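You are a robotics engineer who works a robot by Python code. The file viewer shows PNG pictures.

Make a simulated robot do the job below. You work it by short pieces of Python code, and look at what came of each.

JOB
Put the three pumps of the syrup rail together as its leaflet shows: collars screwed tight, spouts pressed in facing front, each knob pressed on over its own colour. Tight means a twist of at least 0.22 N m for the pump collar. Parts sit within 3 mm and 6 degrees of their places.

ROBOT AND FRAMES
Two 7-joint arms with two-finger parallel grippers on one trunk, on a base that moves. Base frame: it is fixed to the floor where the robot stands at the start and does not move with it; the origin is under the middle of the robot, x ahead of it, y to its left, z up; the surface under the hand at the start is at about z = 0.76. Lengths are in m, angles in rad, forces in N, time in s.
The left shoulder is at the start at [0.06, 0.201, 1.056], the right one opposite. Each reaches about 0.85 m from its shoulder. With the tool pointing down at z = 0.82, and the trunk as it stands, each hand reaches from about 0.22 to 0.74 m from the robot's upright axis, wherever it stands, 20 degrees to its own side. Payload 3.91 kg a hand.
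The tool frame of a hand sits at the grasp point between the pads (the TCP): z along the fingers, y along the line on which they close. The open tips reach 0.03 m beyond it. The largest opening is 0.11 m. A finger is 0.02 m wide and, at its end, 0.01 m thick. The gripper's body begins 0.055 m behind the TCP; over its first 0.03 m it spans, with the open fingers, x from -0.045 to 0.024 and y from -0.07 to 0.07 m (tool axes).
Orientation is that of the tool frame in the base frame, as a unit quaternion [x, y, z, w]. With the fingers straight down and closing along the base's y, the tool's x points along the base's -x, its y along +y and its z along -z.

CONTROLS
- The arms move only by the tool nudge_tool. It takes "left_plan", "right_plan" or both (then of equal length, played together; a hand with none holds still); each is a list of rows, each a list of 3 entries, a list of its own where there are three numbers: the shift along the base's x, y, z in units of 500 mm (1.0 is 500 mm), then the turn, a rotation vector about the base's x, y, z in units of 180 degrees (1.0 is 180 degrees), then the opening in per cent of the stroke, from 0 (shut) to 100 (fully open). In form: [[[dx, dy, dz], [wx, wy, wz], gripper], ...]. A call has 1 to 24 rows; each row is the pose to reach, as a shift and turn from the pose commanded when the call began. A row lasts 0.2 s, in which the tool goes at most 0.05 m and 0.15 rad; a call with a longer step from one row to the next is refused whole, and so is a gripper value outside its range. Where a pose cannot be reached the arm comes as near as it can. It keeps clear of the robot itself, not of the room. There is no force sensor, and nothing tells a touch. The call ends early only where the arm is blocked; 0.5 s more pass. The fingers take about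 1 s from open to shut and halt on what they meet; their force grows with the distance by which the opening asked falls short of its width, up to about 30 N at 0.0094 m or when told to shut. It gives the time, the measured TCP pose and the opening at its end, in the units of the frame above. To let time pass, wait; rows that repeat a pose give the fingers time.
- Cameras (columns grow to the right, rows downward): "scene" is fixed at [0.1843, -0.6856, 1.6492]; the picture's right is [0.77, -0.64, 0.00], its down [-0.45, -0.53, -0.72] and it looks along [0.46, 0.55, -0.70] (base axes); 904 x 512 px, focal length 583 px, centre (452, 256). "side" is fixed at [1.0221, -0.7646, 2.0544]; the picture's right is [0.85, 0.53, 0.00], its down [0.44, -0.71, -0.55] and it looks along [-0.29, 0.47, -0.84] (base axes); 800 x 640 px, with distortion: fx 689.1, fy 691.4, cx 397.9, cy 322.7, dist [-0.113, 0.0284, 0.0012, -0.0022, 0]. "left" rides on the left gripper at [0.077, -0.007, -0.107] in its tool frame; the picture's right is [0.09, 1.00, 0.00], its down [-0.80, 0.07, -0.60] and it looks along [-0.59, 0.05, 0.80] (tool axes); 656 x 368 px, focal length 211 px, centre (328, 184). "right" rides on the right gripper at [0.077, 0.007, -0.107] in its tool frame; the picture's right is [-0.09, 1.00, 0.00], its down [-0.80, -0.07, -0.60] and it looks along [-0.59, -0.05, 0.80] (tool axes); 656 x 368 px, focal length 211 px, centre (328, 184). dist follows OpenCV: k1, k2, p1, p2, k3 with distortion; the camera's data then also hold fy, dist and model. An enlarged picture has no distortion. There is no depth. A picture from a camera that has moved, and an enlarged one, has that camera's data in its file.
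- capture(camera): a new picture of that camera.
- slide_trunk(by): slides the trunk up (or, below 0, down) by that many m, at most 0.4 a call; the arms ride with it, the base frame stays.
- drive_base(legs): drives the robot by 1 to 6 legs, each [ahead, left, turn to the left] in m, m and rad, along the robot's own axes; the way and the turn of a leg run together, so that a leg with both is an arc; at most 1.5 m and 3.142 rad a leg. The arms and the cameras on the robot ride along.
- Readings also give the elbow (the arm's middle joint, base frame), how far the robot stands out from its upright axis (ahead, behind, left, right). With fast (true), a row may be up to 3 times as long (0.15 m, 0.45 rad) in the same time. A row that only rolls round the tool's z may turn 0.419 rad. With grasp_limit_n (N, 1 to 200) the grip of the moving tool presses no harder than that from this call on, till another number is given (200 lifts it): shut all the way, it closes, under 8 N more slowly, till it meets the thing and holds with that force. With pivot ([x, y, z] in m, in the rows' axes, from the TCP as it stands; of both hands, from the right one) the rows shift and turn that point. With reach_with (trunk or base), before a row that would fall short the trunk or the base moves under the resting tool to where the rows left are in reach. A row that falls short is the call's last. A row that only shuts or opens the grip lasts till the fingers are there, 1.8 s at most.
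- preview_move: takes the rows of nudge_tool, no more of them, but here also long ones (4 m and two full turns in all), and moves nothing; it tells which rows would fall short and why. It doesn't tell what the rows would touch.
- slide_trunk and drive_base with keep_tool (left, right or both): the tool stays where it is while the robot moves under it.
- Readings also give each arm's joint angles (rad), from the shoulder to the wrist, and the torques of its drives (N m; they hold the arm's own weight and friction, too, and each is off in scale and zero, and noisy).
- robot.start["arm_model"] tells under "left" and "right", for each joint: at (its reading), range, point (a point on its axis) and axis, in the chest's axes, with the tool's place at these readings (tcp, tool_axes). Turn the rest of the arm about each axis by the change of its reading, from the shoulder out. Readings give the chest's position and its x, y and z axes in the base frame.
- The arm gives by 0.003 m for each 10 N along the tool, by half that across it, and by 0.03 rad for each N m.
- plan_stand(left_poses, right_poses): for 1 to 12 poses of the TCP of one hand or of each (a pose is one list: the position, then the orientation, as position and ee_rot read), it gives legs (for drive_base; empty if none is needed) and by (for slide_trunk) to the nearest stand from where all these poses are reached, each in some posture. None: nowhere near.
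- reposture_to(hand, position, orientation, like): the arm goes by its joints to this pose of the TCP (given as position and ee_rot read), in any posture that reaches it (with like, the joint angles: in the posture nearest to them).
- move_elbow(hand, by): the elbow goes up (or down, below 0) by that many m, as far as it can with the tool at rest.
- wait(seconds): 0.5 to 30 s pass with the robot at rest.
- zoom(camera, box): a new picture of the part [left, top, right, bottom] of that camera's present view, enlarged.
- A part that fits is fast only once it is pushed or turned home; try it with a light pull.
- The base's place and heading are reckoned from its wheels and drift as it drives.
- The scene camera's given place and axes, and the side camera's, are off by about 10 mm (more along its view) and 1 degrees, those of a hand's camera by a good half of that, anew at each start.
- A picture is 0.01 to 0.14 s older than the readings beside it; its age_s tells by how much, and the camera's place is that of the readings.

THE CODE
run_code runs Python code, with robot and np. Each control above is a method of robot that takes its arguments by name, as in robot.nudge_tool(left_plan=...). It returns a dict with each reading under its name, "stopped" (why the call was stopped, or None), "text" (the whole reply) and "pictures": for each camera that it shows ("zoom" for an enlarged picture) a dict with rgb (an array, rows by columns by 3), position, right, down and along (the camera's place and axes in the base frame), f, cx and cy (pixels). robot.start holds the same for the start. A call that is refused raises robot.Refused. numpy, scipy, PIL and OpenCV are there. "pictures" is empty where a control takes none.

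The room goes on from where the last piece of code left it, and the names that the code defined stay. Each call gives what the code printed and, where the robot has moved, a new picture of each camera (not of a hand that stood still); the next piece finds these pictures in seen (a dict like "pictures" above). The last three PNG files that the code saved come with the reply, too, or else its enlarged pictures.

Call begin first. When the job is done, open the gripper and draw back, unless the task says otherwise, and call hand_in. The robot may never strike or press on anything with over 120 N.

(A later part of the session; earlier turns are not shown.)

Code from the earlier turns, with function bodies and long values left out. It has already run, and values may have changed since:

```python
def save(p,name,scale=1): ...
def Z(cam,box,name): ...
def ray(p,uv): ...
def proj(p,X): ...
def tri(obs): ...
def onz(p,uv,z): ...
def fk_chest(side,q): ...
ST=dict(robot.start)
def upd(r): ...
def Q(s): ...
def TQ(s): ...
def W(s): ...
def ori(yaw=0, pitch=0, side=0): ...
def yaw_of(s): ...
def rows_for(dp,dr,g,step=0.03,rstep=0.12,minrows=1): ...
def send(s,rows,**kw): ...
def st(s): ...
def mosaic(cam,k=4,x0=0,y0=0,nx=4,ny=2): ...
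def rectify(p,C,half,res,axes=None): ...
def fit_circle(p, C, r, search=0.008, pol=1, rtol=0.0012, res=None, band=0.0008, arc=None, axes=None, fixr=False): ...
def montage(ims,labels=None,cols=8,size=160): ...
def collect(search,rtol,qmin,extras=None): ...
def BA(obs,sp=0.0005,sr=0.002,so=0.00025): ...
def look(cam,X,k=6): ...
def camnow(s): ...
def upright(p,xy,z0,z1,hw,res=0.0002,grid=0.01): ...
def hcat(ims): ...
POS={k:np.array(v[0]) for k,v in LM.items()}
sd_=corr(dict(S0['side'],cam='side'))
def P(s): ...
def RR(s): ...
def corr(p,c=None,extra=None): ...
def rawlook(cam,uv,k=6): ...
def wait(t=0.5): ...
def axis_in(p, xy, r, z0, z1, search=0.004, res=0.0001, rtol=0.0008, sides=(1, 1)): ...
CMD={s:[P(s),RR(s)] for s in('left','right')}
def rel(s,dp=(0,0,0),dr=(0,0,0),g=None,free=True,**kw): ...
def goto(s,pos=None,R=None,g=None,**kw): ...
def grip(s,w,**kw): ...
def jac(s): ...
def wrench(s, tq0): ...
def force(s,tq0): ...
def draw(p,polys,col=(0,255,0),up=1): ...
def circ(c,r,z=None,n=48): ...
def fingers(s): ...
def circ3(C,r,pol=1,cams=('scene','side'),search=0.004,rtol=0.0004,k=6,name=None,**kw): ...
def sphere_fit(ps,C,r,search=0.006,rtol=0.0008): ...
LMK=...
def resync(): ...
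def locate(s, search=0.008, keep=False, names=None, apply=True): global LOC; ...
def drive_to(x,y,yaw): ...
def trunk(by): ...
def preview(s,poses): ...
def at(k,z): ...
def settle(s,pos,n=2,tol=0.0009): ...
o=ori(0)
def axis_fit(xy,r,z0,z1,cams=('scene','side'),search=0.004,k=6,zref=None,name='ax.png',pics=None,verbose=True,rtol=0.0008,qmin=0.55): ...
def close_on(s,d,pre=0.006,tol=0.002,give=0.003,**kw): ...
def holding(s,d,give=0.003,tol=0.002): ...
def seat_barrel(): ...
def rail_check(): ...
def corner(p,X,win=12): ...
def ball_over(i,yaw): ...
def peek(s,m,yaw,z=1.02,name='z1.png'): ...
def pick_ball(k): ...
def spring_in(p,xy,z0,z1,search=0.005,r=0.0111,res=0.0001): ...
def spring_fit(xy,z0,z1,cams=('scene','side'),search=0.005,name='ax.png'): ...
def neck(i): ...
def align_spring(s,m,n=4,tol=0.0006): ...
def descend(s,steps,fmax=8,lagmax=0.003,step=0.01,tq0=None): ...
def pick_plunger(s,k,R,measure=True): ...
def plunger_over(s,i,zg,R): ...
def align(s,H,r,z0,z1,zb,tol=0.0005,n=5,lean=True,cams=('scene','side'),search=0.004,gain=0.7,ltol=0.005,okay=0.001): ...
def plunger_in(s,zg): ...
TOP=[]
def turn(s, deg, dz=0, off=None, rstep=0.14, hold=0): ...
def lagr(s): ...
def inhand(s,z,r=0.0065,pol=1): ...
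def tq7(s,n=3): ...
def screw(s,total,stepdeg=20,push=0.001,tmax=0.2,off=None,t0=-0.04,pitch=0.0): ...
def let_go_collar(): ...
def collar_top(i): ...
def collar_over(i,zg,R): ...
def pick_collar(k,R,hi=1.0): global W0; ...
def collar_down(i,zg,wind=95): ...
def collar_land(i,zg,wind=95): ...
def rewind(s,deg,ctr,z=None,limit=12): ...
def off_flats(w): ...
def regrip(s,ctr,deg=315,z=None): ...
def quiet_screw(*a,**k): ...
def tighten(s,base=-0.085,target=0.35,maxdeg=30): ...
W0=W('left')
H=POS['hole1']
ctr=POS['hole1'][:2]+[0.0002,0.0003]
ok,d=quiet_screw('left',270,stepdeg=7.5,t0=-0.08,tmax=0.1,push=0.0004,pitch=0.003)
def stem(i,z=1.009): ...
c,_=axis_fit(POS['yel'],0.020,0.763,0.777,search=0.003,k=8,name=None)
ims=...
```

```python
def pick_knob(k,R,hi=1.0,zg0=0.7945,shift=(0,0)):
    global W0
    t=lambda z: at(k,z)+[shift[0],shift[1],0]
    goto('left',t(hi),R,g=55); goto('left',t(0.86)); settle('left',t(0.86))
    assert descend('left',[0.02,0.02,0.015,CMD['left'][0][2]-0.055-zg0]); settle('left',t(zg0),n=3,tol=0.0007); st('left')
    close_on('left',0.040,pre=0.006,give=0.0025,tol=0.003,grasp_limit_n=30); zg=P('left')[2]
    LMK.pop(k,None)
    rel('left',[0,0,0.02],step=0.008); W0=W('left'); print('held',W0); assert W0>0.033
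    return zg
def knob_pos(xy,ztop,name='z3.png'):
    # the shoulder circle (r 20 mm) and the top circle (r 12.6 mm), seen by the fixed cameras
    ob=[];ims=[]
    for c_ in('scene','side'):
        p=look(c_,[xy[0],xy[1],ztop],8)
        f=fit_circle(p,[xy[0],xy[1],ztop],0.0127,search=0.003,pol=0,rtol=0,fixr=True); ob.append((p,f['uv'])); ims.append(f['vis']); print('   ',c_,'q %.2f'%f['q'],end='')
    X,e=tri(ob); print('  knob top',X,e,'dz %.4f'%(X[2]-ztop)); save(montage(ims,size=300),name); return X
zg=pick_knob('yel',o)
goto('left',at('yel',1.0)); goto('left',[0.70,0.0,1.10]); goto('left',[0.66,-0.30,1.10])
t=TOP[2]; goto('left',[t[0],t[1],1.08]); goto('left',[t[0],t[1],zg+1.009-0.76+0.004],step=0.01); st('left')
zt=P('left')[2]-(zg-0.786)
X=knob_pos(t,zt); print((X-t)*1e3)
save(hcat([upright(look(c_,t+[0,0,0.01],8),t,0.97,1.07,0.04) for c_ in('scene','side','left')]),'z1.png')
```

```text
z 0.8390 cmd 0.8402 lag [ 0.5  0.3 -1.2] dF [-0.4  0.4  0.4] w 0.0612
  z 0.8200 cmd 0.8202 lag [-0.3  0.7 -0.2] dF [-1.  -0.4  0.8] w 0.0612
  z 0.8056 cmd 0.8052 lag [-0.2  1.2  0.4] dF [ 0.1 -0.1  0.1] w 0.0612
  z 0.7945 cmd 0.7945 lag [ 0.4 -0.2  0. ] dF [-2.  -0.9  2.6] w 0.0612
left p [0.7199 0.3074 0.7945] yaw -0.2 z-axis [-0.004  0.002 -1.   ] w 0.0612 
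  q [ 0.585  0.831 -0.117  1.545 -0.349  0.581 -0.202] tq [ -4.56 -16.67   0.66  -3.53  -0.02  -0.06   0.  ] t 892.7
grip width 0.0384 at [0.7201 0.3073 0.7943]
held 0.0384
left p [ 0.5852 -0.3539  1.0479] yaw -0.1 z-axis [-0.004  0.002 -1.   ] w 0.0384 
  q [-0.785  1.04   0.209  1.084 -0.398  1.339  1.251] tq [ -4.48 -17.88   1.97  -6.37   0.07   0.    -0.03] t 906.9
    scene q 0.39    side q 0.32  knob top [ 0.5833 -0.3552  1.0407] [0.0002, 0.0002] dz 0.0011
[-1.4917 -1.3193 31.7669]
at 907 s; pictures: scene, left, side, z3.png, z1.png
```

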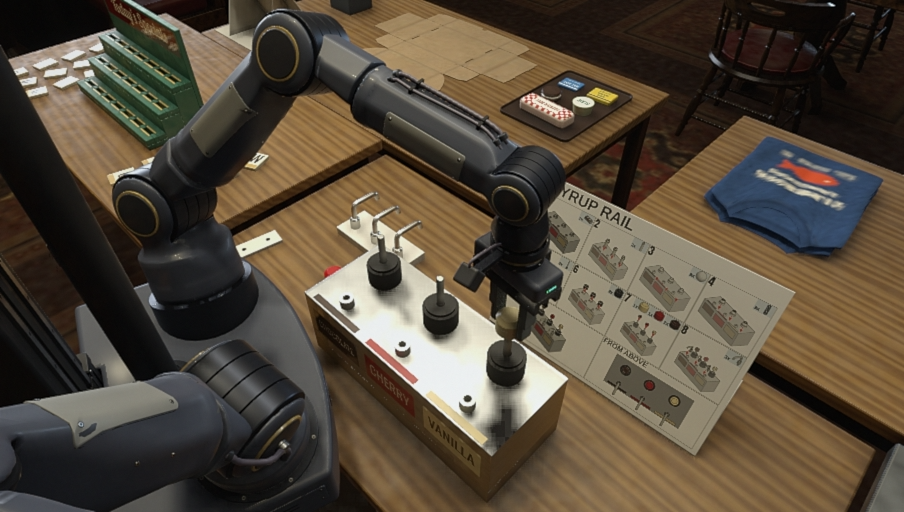

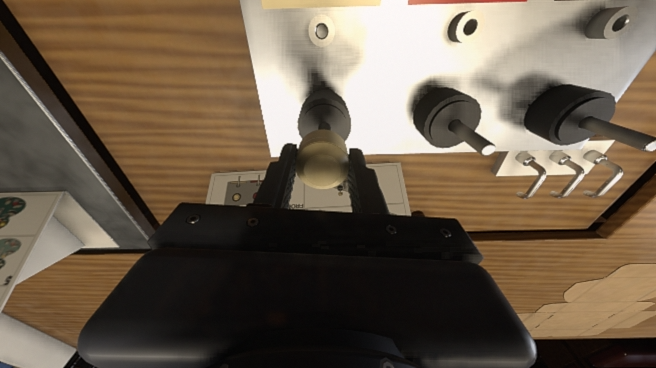

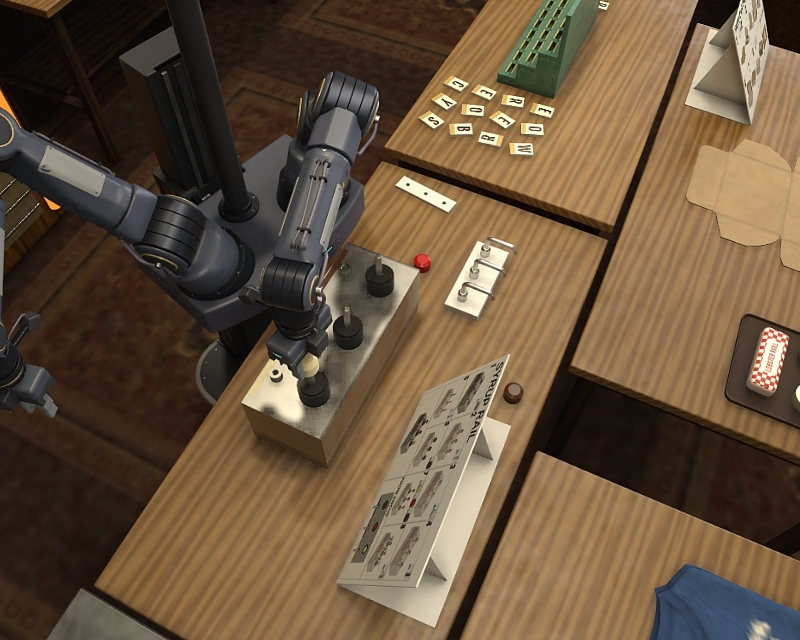

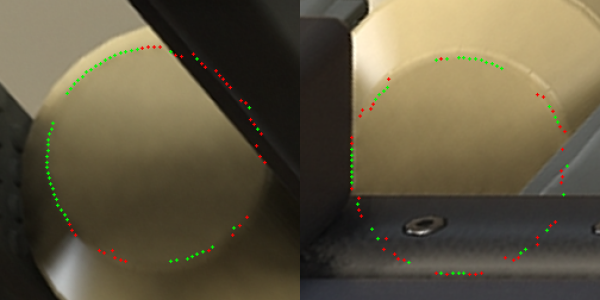

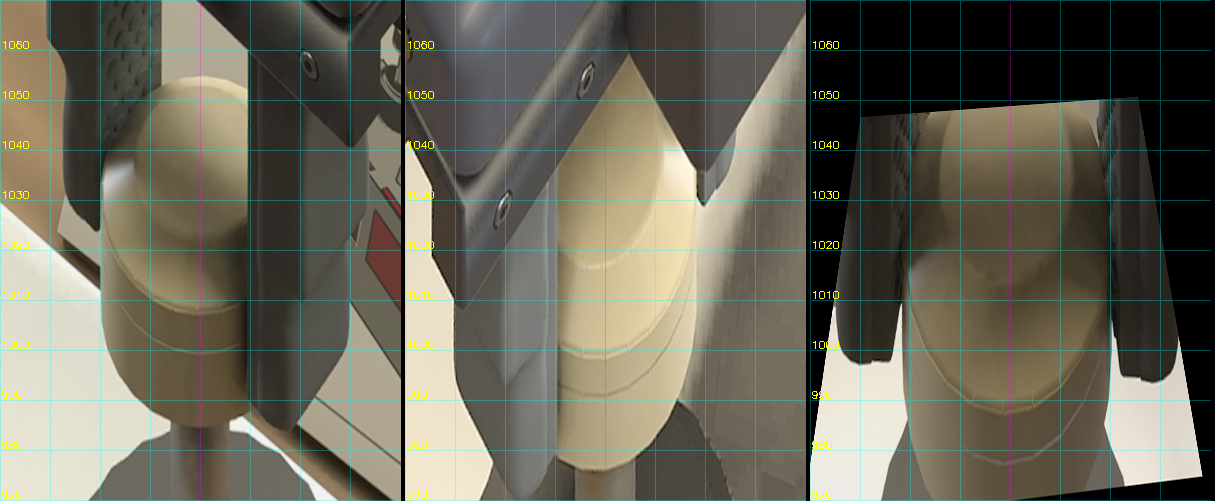

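```python
def axis1(xy,r,z0,z1,spec,search=0.003,name='ax.png'):
    X=np.array([xy[0],xy[1],(z0+z1)/2]); fs=[axis_in(look(c_,X,8),xy,r,z0,z1,search,rtol=0,sides=sd) for c_,sd in spec]
    A=np.array([f['e'] for f in fs]); b=np.array([f['u'] for f in fs]); c=np.linalg.lstsq(A,b,rcond=None)[0]
    print(' axis1 off',np.round((c-xy[:2])*1e3,2),' '.join('du %.2f q%.2f'%(f['du']*1e3,f['q']) for f in fs))
    save(hcat([f['vis'] for f in fs]),name)
    assert min(f['q'] for f in fs)>0.5,'poor outline'
    return c
def align_knob(t,zb,spec=(('scene',(1,0)),('side',(0,1))),n=6,tol=0.0004):
    for i in range(n):
        c=axis1(t,0.020,zb+0.002,zb+0.014,spec); e=t[:2]-c
        if np.linalg.norm(e)<tol+0.00005*i or i==n-1: return np.linalg.norm(e)<0.0008
        rel('left',np.r_[0.7*e,0],free=False)
print(align_knob(t,P('left')[2]-(zg-0.76)))
save(hcat([upright(look(c_,t+[0,0,0.01],8),t,0.97,1.07,0.04) for c_ in('scene','side')]),'z1.png')
```

```text
axis1 off [-1.43 -1.29] du 0.02 q0.80 du -1.92 q0.97
 axis1 off [ 0.36 -0.38] du 0.53 q0.52 du -0.03 q0.97
 axis1 off [-0.45 -0.12] du -0.21 q0.52 du -0.40 q0.88
True
at 908 s; pictures: scene, side, ax.png, z1.png
```

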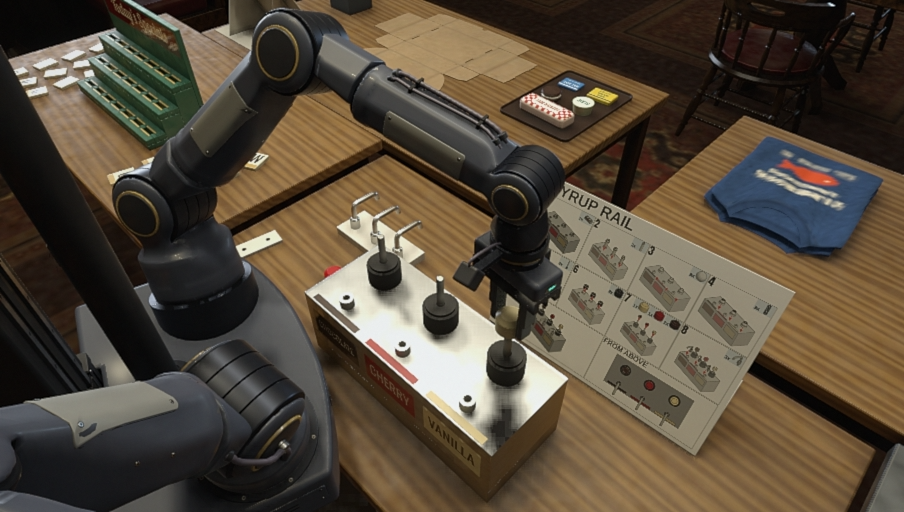

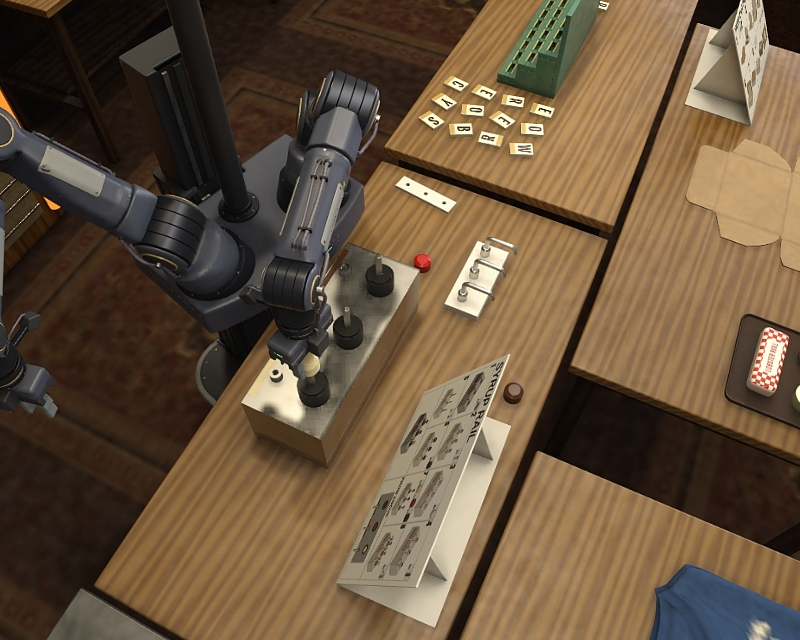

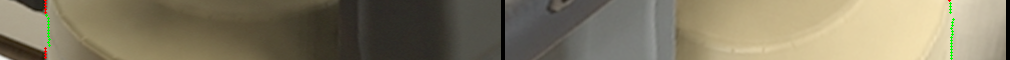

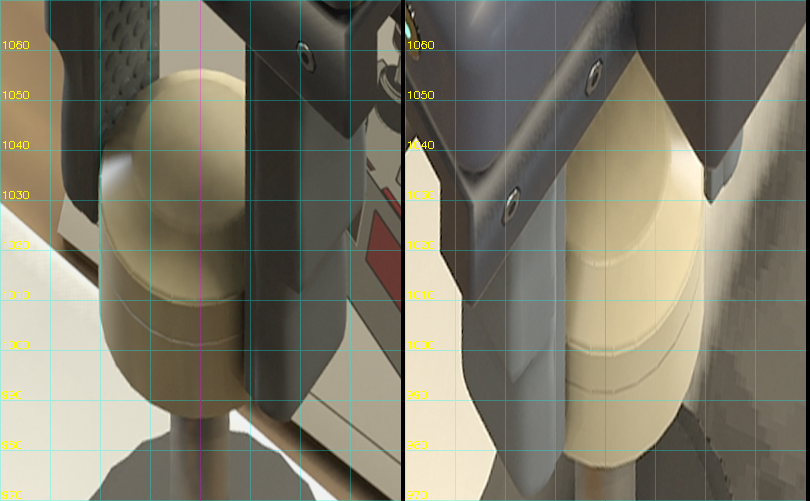

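```python
def press(s,steps,tq0,fmax,lagmax,zoff=0,step=0.005):
    for d in steps:
        rel(s,[0,0,-d],step=step,free=False); F=force(s,tq0); lag=P(s)-CMD[s][0]
        print('  part bottom %.4f lag'%(P(s)[2]-zoff),np.round(lag*1e3,1),'F',np.round(F,1),'w',W(s))
        if lag[2]>lagmax or F[2]<-fmax or ST['stopped']: return False
    return True
descend('left',[0.002]); tqa=TQ('left')
press('left',[0.002,0.002]+[0.003]*15,tqa,15,0.005,zoff=zg-0.76)
save(hcat([upright(look(c_,t+[0,0,-0.03],8),t,0.92,1.03,0.04) for c_ in('scene','side')]),'z1.png')
```

```text
z 1.0451 cmd 1.0454 lag [ 0.3  0.5 -0.3] dF [ 1.3 -3.4 -1.8] w 0.0384
  part bottom 1.0088 lag [-0.1 -1.2 -0.3] F [-1.1  3.5  1.1] w 0.0384
  part bottom 1.0063 lag [-0.7  0.6 -0.8] F [-0.2  1.9 -0.1] w 0.0384
  part bottom 1.0039 lag [-0.7 -0.6 -0.2] F [-0.9  3.7  1.3] w 0.0384
  part bottom 1.0009 lag [-0.9  1.7 -0.2] F [-0.7  3.   1.4] w 0.0384
  part bottom 0.9985 lag [-0.5  0.5  0.4] F [-1.1  4.3  1.7] w 0.0384
  part bottom 0.9976 lag [-0.3 -0.4  2.5] F [-2.5  3.8 -3.2] w 0.0384
  part bottom 0.9976 lag [-0.5 -0.1  5.5] F [-1.2  3.3 -9. ] w 0.0384
at 912 s; pictures: scene, left, side, z1.png
```

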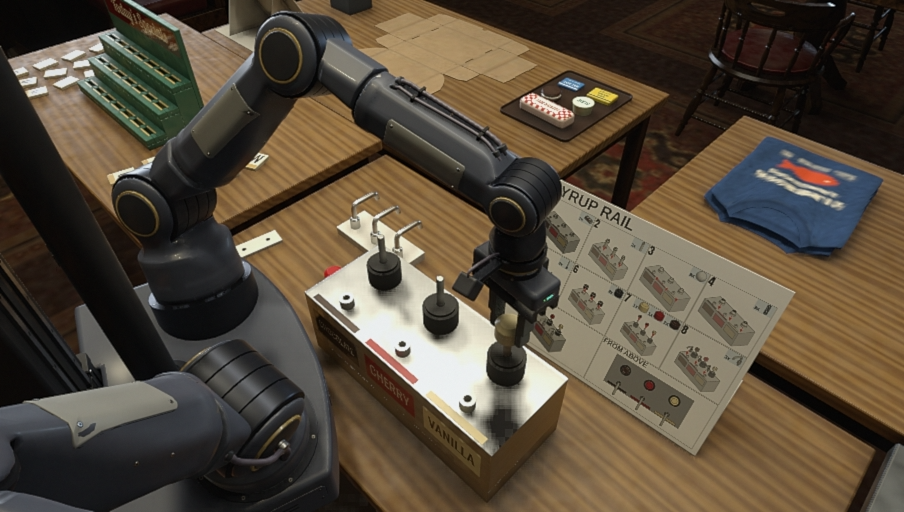

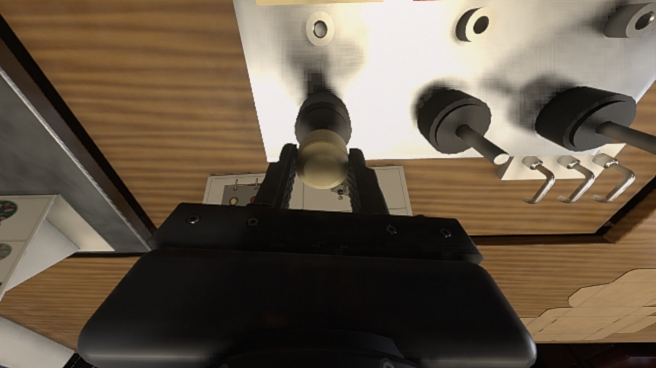

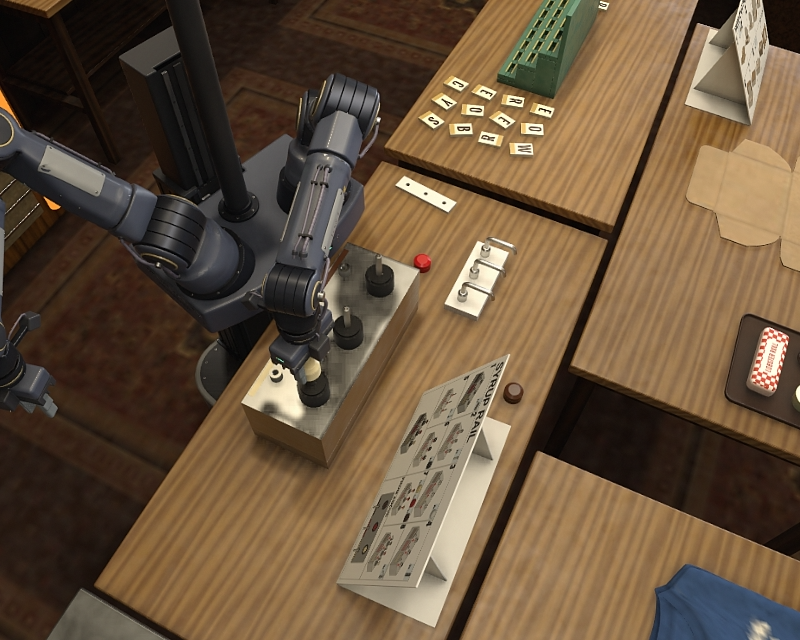

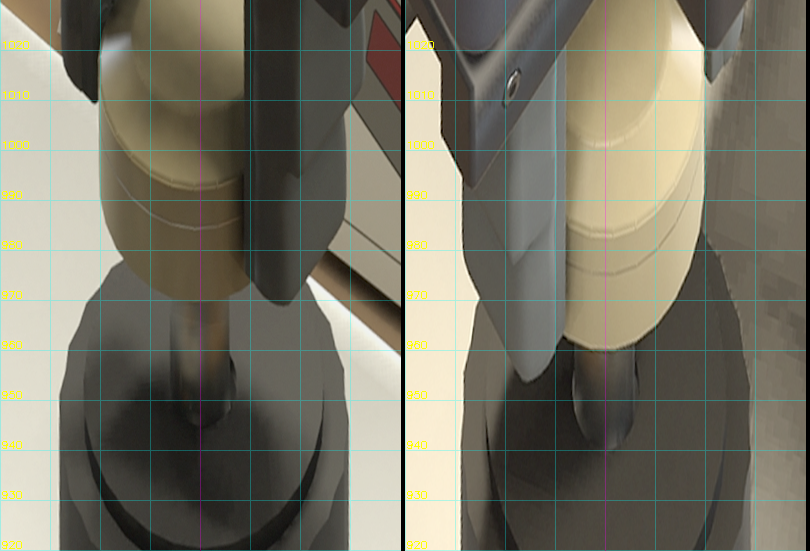

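```python
press('left',[0.0015]*6,tqa,28,0.014,zoff=zg-0.76)
save(hcat([upright(look(c_,t+[0,0,-0.03],8),t,0.92,1.03,0.04) for c_ in('scene','side')]),'z1.png')
```

```text
part bottom 0.9975 lag [-0.6 -0.3  6.9] F [ -1.1  -0.1 -14. ] w 0.0384
  part bottom 0.9975 lag [-0.6 -0.3  8.4] F [ -1.9   4.4 -14.5] w 0.0384
  part bottom 0.9975 lag [-0.5 -0.8  9.9] F [ -0.9  -0.2 -18.5] w 0.0384
  part bottom 0.9975 lag [-0.6 -0.6 11.4] F [ -1.6   3.3 -19.9] w 0.0384
  part bottom 0.9975 lag [-0.4 -0.8 12.9] F [ -0.2   0.5 -25.1] w 0.0384
  part bottom 0.9974 lag [-0.5 -0.7 14.3] F [ -1.6   1.3 -26.4] w 0.0384
at 914 s; pictures: scene, side, z1.png
```

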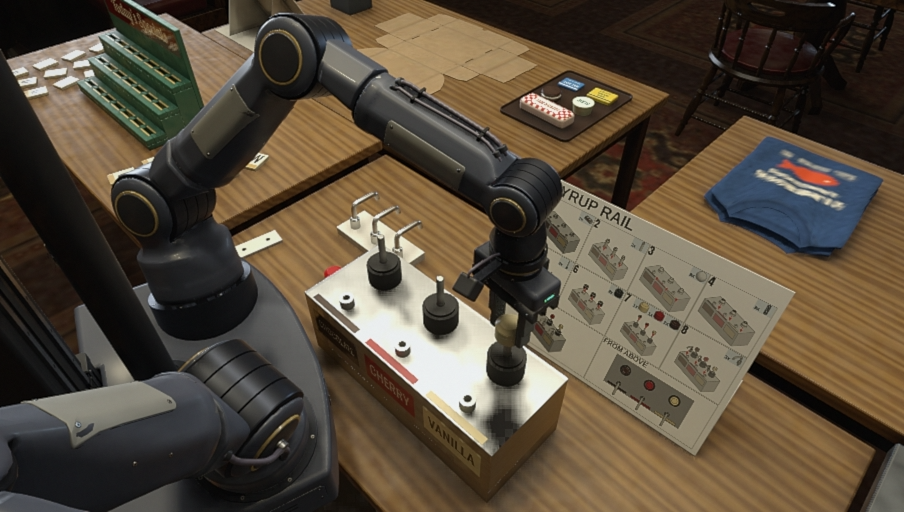

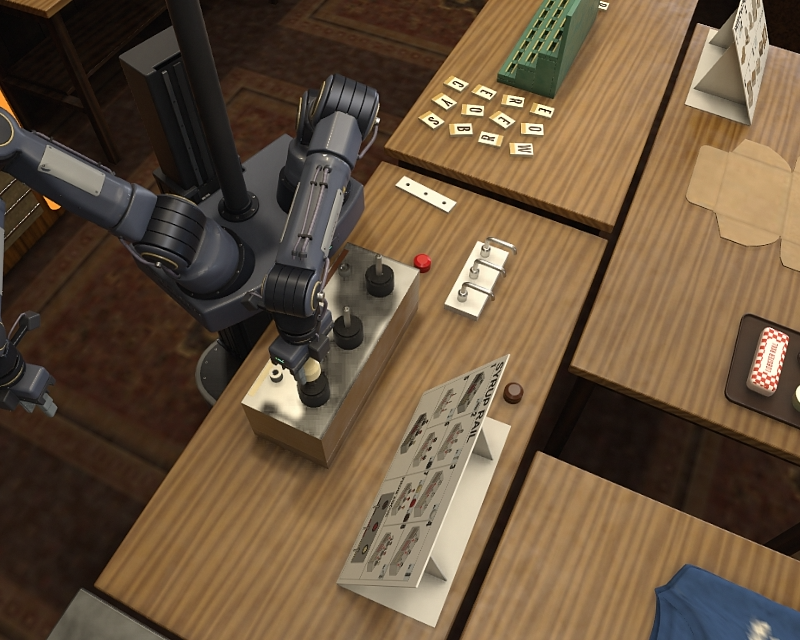

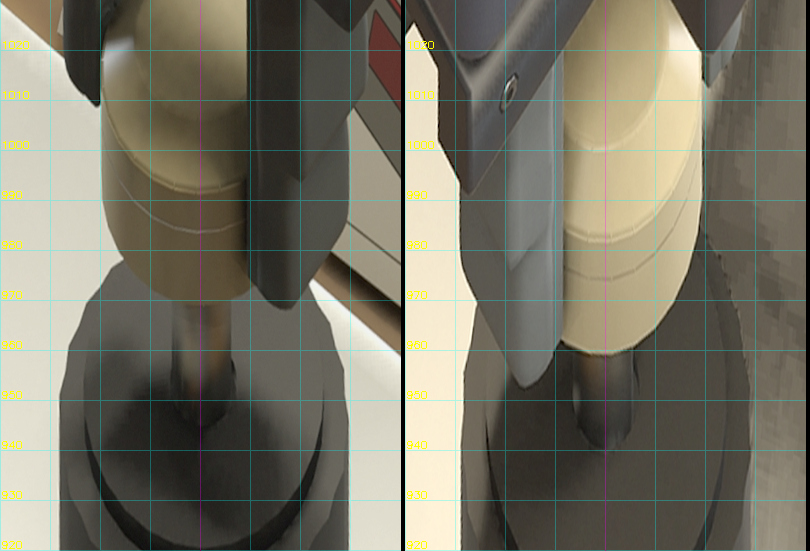

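```python
def pull(s,steps,tq0,lagmax=0.0022,zoff=0):
    for d in steps:
        rel(s,[0,0,d],step=0.005,free=False); F=force(s,tq0); lag=P(s)-CMD[s][0]
        print('  part bottom %.4f lag'%(P(s)[2]-zoff),np.round(lag*1e3,1),'F',np.round(F,1),'w',W(s))
        if lag[2]<-lagmax or ST['stopped']: return True
    return False
rel('left',[0,0,P('left')[2]-CMD['left'][0][2]],step=0.005,free=False); zhome=P('left')[2]
print(pull('left',[0.0015]*3+[0.004]*7+[0.0015]*10,tqa,zoff=zg-0.76))
save(hcat([upright(look(c_,t+[0,0,0.0],8),t,0.94,1.07,0.04) for c_ in('scene','side')]),'z1.png')
```

```text
part bottom 0.9981 lag [ 0.8 -1.1 -0.8] F [-0.6  0.6  0.7] w 0.0384
  part bottom 0.9995 lag [ 0.3 -0.4 -0.9] F [-2.1  5.1  2.8] w 0.0384
  part bottom 1.0013 lag [-0.4  0.2 -0.6] F [-2.5  3.3  3. ] w 0.0384
  part bottom 1.0051 lag [-0.   0.5 -0.8] F [-1.3  3.1  2.7] w 0.0384
  part bottom 1.0088 lag [ 0.2  0.2 -1.1] F [-3.   3.7  2.6] w 0.0384
  part bottom 1.0137 lag [ 1.  -0.8 -0.2] F [-1.9  2.3  2.3] w 0.0384
  part bottom 1.0184 lag [-0.2  0.5  0.5] F [-0.7  1.1  1. ] w 0.0384
  part bottom 1.0214 lag [-0.6  0.7 -0.5] F [-2.4  3.   2. ] w 0.0384
  part bottom 1.0266 lag [-0.2  0.   0.7] F [-2.   3.6  2.1] w 0.0384
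  part bottom 1.0301 lag [-1.2 -0.7  0.2] F [-2.   4.   2.3] w 0.0384
  part bottom 1.0305 lag [-1.   0.  -0.9] F [-2.1  4.   2.3] w 0.0384
  part bottom 1.0334 lag [-0.1 -0.5  0.5] F [-1.6  3.1  1.8] w 0.0384
  part bottom 1.0348 lag [0.3 0.3 0.4] F [-1.   3.   2.1] w 0.0384
  part bottom 1.0365 lag [ 1.  -0.1  0.6] F [-0.4  1.6  1.6] w 0.0384
  part bottom 1.0366 lag [ 1.   0.2 -0.8] F [-0.8  3.3  3.1] w 0.0384
  part bottom 1.0366 lag [ 0.9  0.1 -2.3] F [-1.2  2.5  8.8] w 0.0384
True
at 924 s; pictures: scene, left, side, z1.png
```

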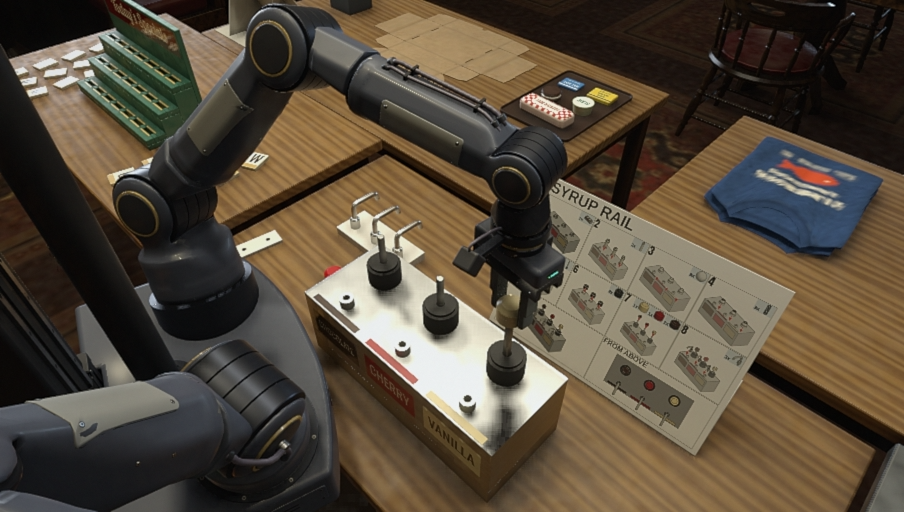

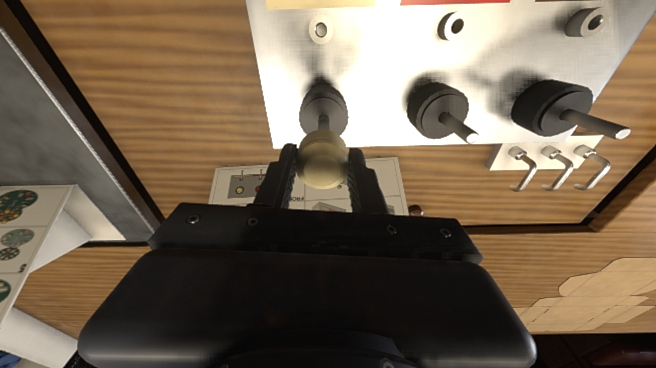

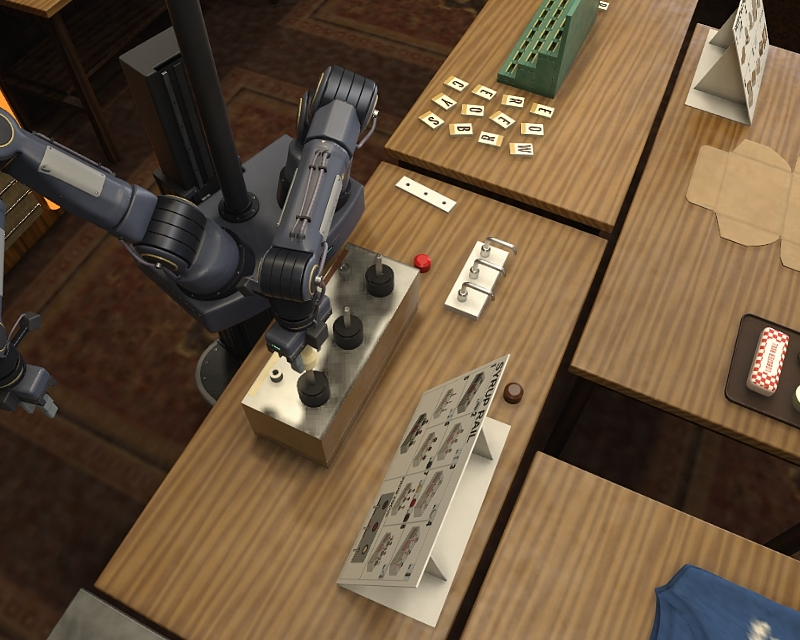

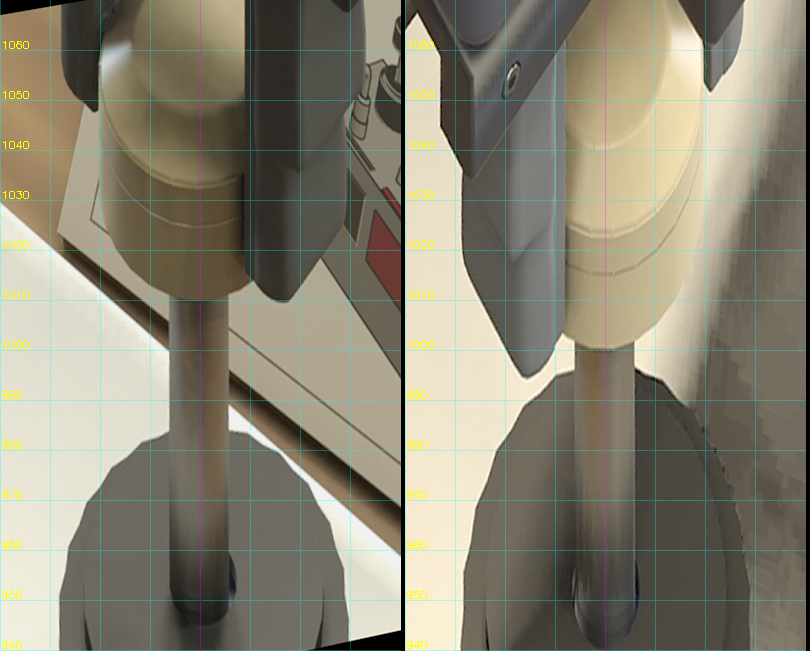

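```python
def back_down(zhome):
    rel('left',[0,0,zhome+0.004-CMD['left'][0][2]],step=0.008,free=False)
    descend('left',[0.002,0.002,0.001],fmax=8,lagmax=0.002)
    grip('left',0.06,hold=1); rel('left',[0,0,0.075])
back_down(zhome)
goto('left',[0.68,-0.25,1.11]); goto('left',[0.66,0.08,1.08],o)
print(knob_pos(t,1.0235))
assert preview('left',[(at('red',1.0),o),(at('red',0.794),o),(at('red',1.1),o)])
zg=pick_knob('red',o)
goto('left',at('red',1.0)); goto('left',[0.64,0.05,1.10]); goto('left',[0.65,-0.2,1.10])
t=TOP[1]; goto('left',[t[0],t[1],1.08]); goto('left',[t[0],t[1],zg+1.009-0.76+0.004],step=0.01); st('left')
print(align_knob(t,P('left')[2]-(zg-0.76)))
save(hcat([upright(look(c_,t+[0,0,0.01],8),t,0.97,1.07,0.04) for c_ in('scene','side')]),'z1.png')
```

```text
z 1.0327 cmd 1.0339 lag [-0.6 -0.5 -1.2] dF [-0.5  2.8  1.5] w 0.0384
  z 1.0310 cmd 1.0319 lag [-0.5 -0.4 -0.9] dF [-0.5  0.4 -0.3] w 0.0384
  z 1.0309 cmd 1.0309 lag [-0.5 -0.9  0. ] dF [-0.3 -0.9 -1.8] w 0.0384
    scene q 0.37    side q 0.47  knob top [ 0.5841 -0.3534  1.0236] [0.0, 0.0] dz 0.0001
[ 0.5841 -0.3534  1.0236]
every row is in reach
  z 0.8388 cmd 0.8401 lag [ 0.6  0.8 -1.3] dF [-0.2  0.9  2.7] w 0.0604
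  z 0.8189 cmd 0.8201 lag [ 0.2 -0.9 -1.2] dF [-1.9  0.8  7.6] w 0.0604
  z 0.8047 cmd 0.8051 lag [ 0.5 -1.  -0.4] dF [ 0.7 -0.2 -2.6] w 0.0604
  z 0.7951 cmd 0.7945 lag [ 0.9 -1.   0.6] dF [-0.3  1.7  4.3] w 0.0604
left p [0.5477 0.1037 0.7953] yaw -0.1 z-axis [ 0.002 -0.004 -1.   ] w 0.0604 
  q [-0.269  0.932 -0.628  2.342 -1.079 -0.169  1.126] tq [ -4.4  -10.13  -0.88  -0.06   0.05   0.09   0.01] t 940.9
grip width 0.0391 at [0.5479 0.1058 0.7943]
held 0.0391
left p [ 0.5712 -0.2186  1.0474] yaw -0.1 z-axis [ 0.  0. -1.] w 0.0002 
  q [-0.578  0.686  0.29   1.637 -0.457  1.15   1.26 ] tq [ -3.6  -12.1    2.06  -5.84  -0.03  -0.07  -0.07] t 953.8
 axis1 off [0.17 3.65] du -2.11 q0.35 du 2.46 q0.63
Traceback (most recent call last):
  File "code85", line 13, in <module>
    print(align_knob(t,P('left')[2]-(zg-0.76)))
          ~~~~~~~~~~^^^^^^^^^^^^^^^^^^^^^^^^^^
  File "code81", line 11, in align_knob
    c=axis1(t,0.020,zb+0.002,zb+0.014,spec); e=t[:2]-c
  File "code81", line 7, in axis1
    assert min(f['q'] for f in fs)>0.5,'poor outline'
           ^^^^^^^^^^^^^^^^^^^^^^^^^^^
AssertionError: poor outline
at 954 s; pictures: scene, left, side, z3.png, ax.png
```

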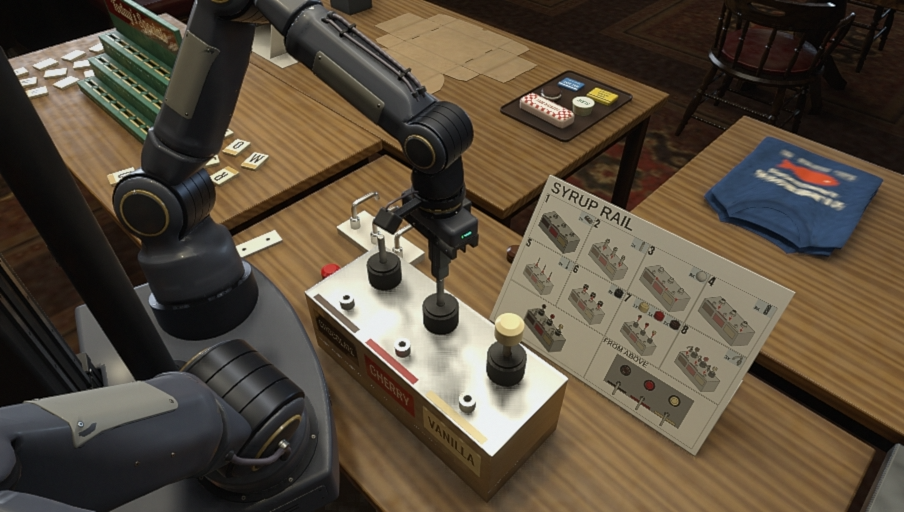

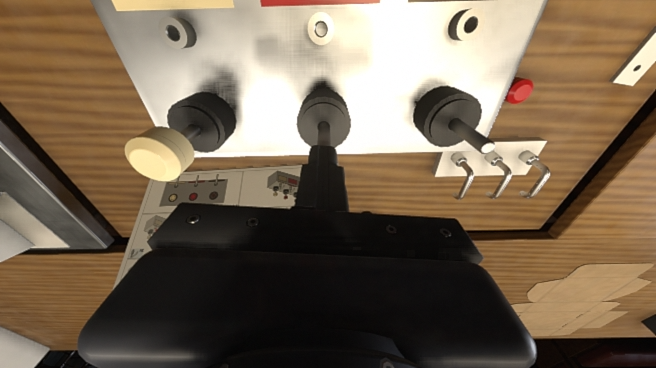

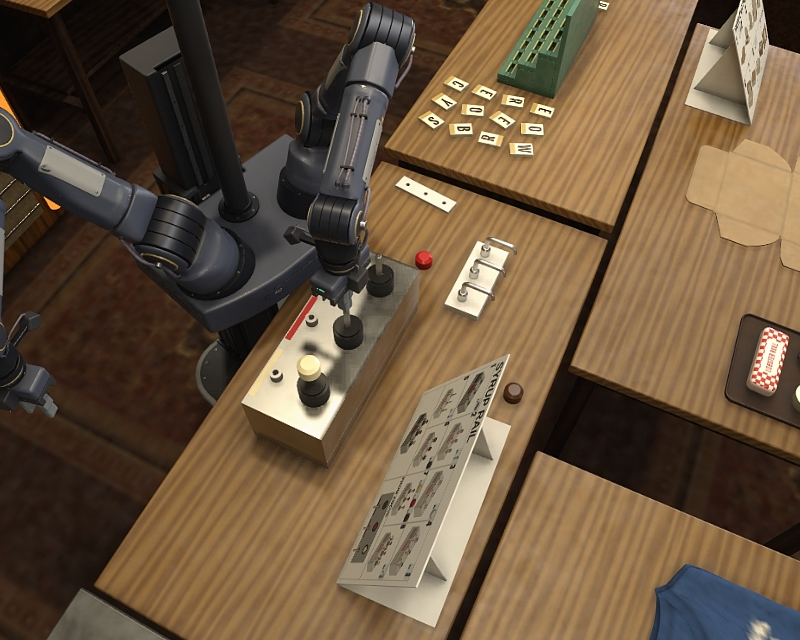

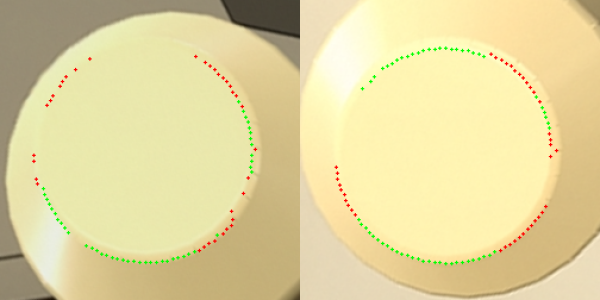

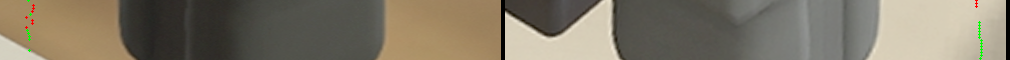

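```python
rel('left',[0,0,0.05]); goto('left',[0.64,-0.1,1.10],g=55); goto('left',[0.62,0.12,1.02],o)
X=onz(sd_,(424,258),0.786); print(X)
ps=[look(c_,X,10 if c_!='left' else 6) for c_ in('scene','side','left')]
save(hcat([p['rgb'] for p in ps[1:]]),'z1.png'); save(ps[0],'z2.png')
X=circ3(X,0.0126,pol=-1,cams=('side','left'),search=0.006,name='z3.png')
```

```text
[0.5497 0.1105 0.786 ]
  circle [0.5474 0.1138 0.7881] res [0.0002, 0.0002] r [np.float64(12.62), np.float64(12.59)] q [np.float64(0.72), np.float64(0.98)]
at 959 s; pictures: scene, left, side, z1.png, z2.png, z3.png
```

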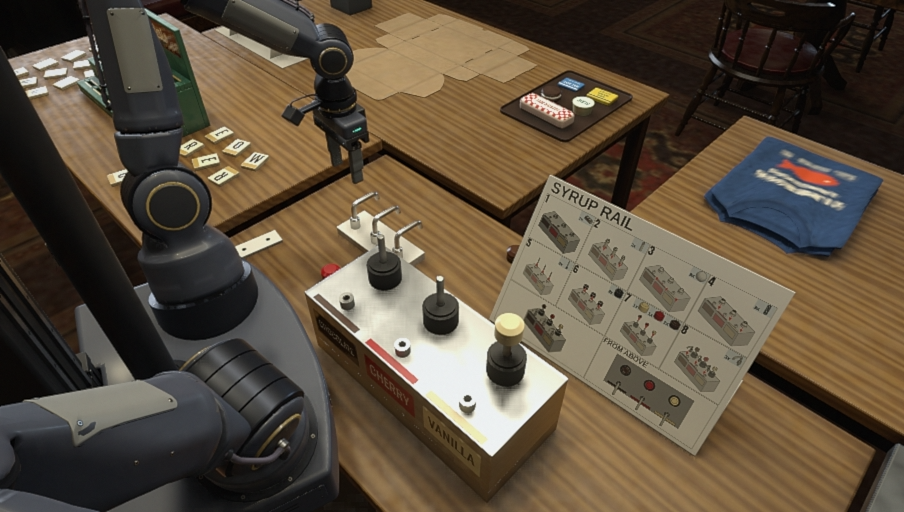

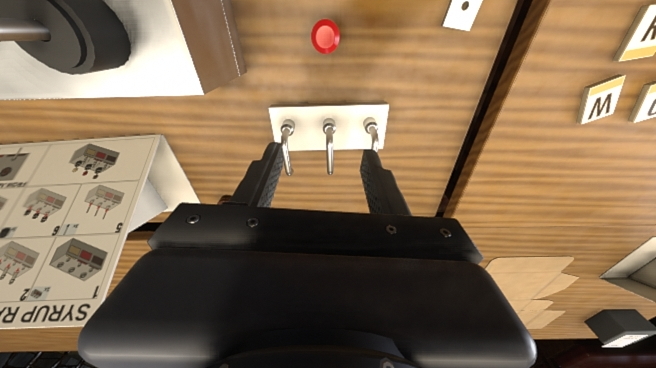

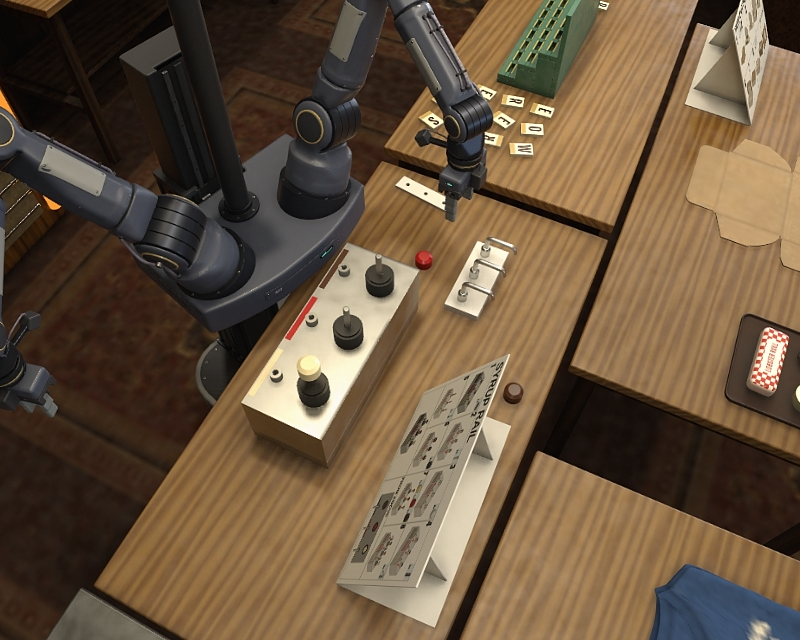

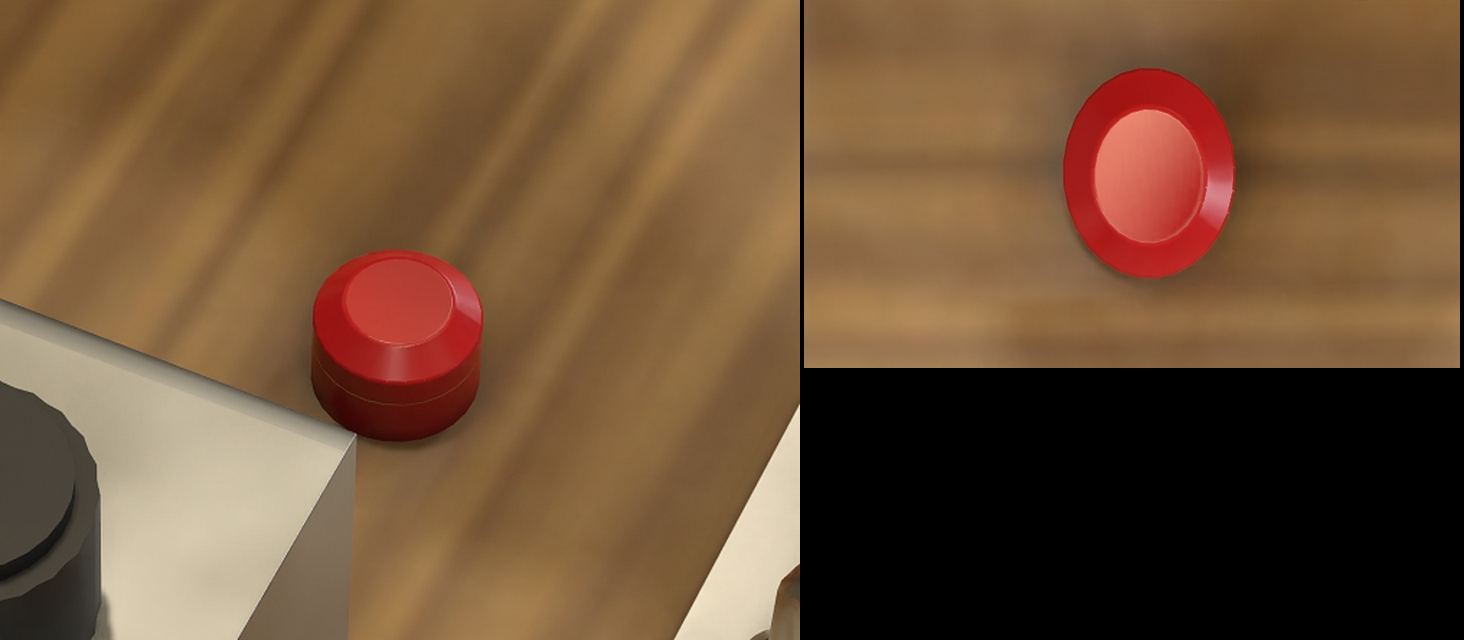

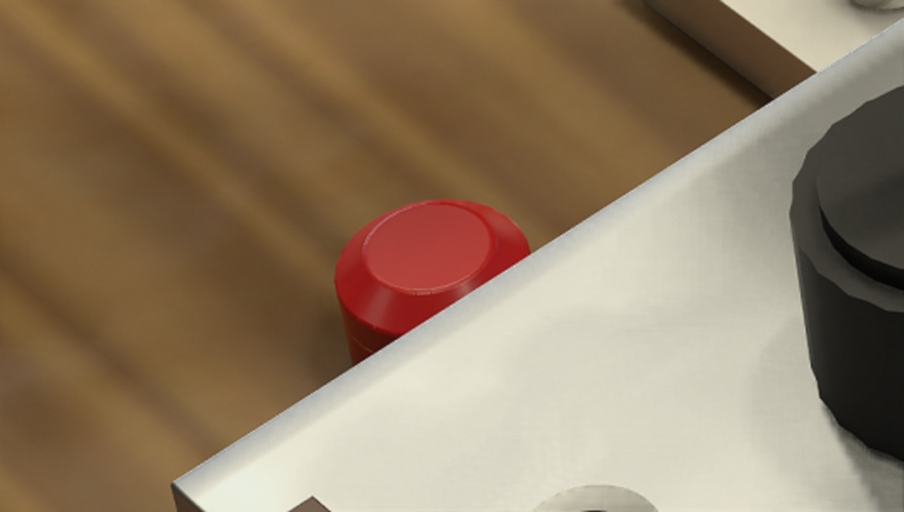

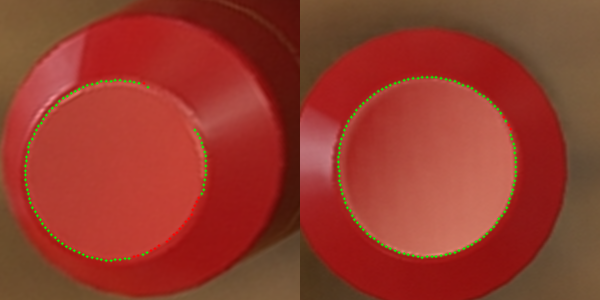

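```python
POS['red']=np.array([0.5474,0.1143,0.786]); LMK['red']=(POS['red'].copy(),0.0126,-1)
rail_check()
oB=ori(-85,14); dB=oB.apply([0,0,1]); tB=at('brown',0.7735)-0.02*dB; print(tB)
assert preview('left',[([0.80,0.05,1.0],ori(-40)),([tB[0],0.0,0.90],oB),([tB[0],tB[1],0.86],oB),(tB,oB),([tB[0],tB[1],0.86],oB),([0.85,0.0,0.95],oB),([0.75,0.0,1.10],oB),(at('hole1',1.08),ori(0,14)),(at('hole1',1.01),ori(0,14))])
goto('left',[0.80,0.05,1.0],ori(-40)); goto('left',[tB[0],0.0,0.90],oB); goto('left',[tB[0],tB[1]+0.03,0.87],oB,step=0.015); st('left')
X=circ3(POS['brown'],0.0126,pol=0,cams=('side','left'),search=0.003,name='z3.png'); print(X-POS['brown'])
Z('scene',[400,80,640,300],'z1.png'); Z('side',[420,260,620,440],'z2.png')
```

```text
circle [ 0.4748 -0.0937  0.9274] res [0.0, 0.0] r [np.float64(6.16), np.float64(6.21)] q [np.float64(0.87), np.float64(0.69)]
sock1 moved mm [-0.05  0.04  0.26]
  circle [ 0.4892 -0.2284  0.9276] res [0.0, 0.0] r [np.float64(6.11), np.float64(6.23)] q [np.float64(1.0), np.float64(0.85)]
sock2 moved mm [-0.12  0.03  0.23]
  circle [ 0.5037 -0.363   0.9277] res [0.0, 0.0] r [np.float64(6.13), np.float64(6.23)] q [np.float64(1.0), np.float64(0.91)]
sock3 moved mm [-0.08 -0.12  0.05]
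[ 0.8821 -0.081   0.7929]
every row is in reach
left p [ 0.8808 -0.051   0.8687] yaw -84.7 z-axis [ 0.0211 -0.2421 -0.97  ] w 0.0609 
  q [ 0.183  1.187  0.407  0.965 -0.576  1.023 -1.044] tq [ -6.44 -19.95   3.56  -4.49   0.2   -0.21  -0.02] t 964.0
  circle [ 0.8823 -0.0866  0.7875] res [0.0004, 0.0004] r [np.float64(12.48), np.float64(12.53)] q [np.float64(0.98), np.float64(0.89)]
[-0.0003 -0.0008  0.0016]
at 964 s; pictures: scene, left, side, z3.png, z1.png, z2.png
```

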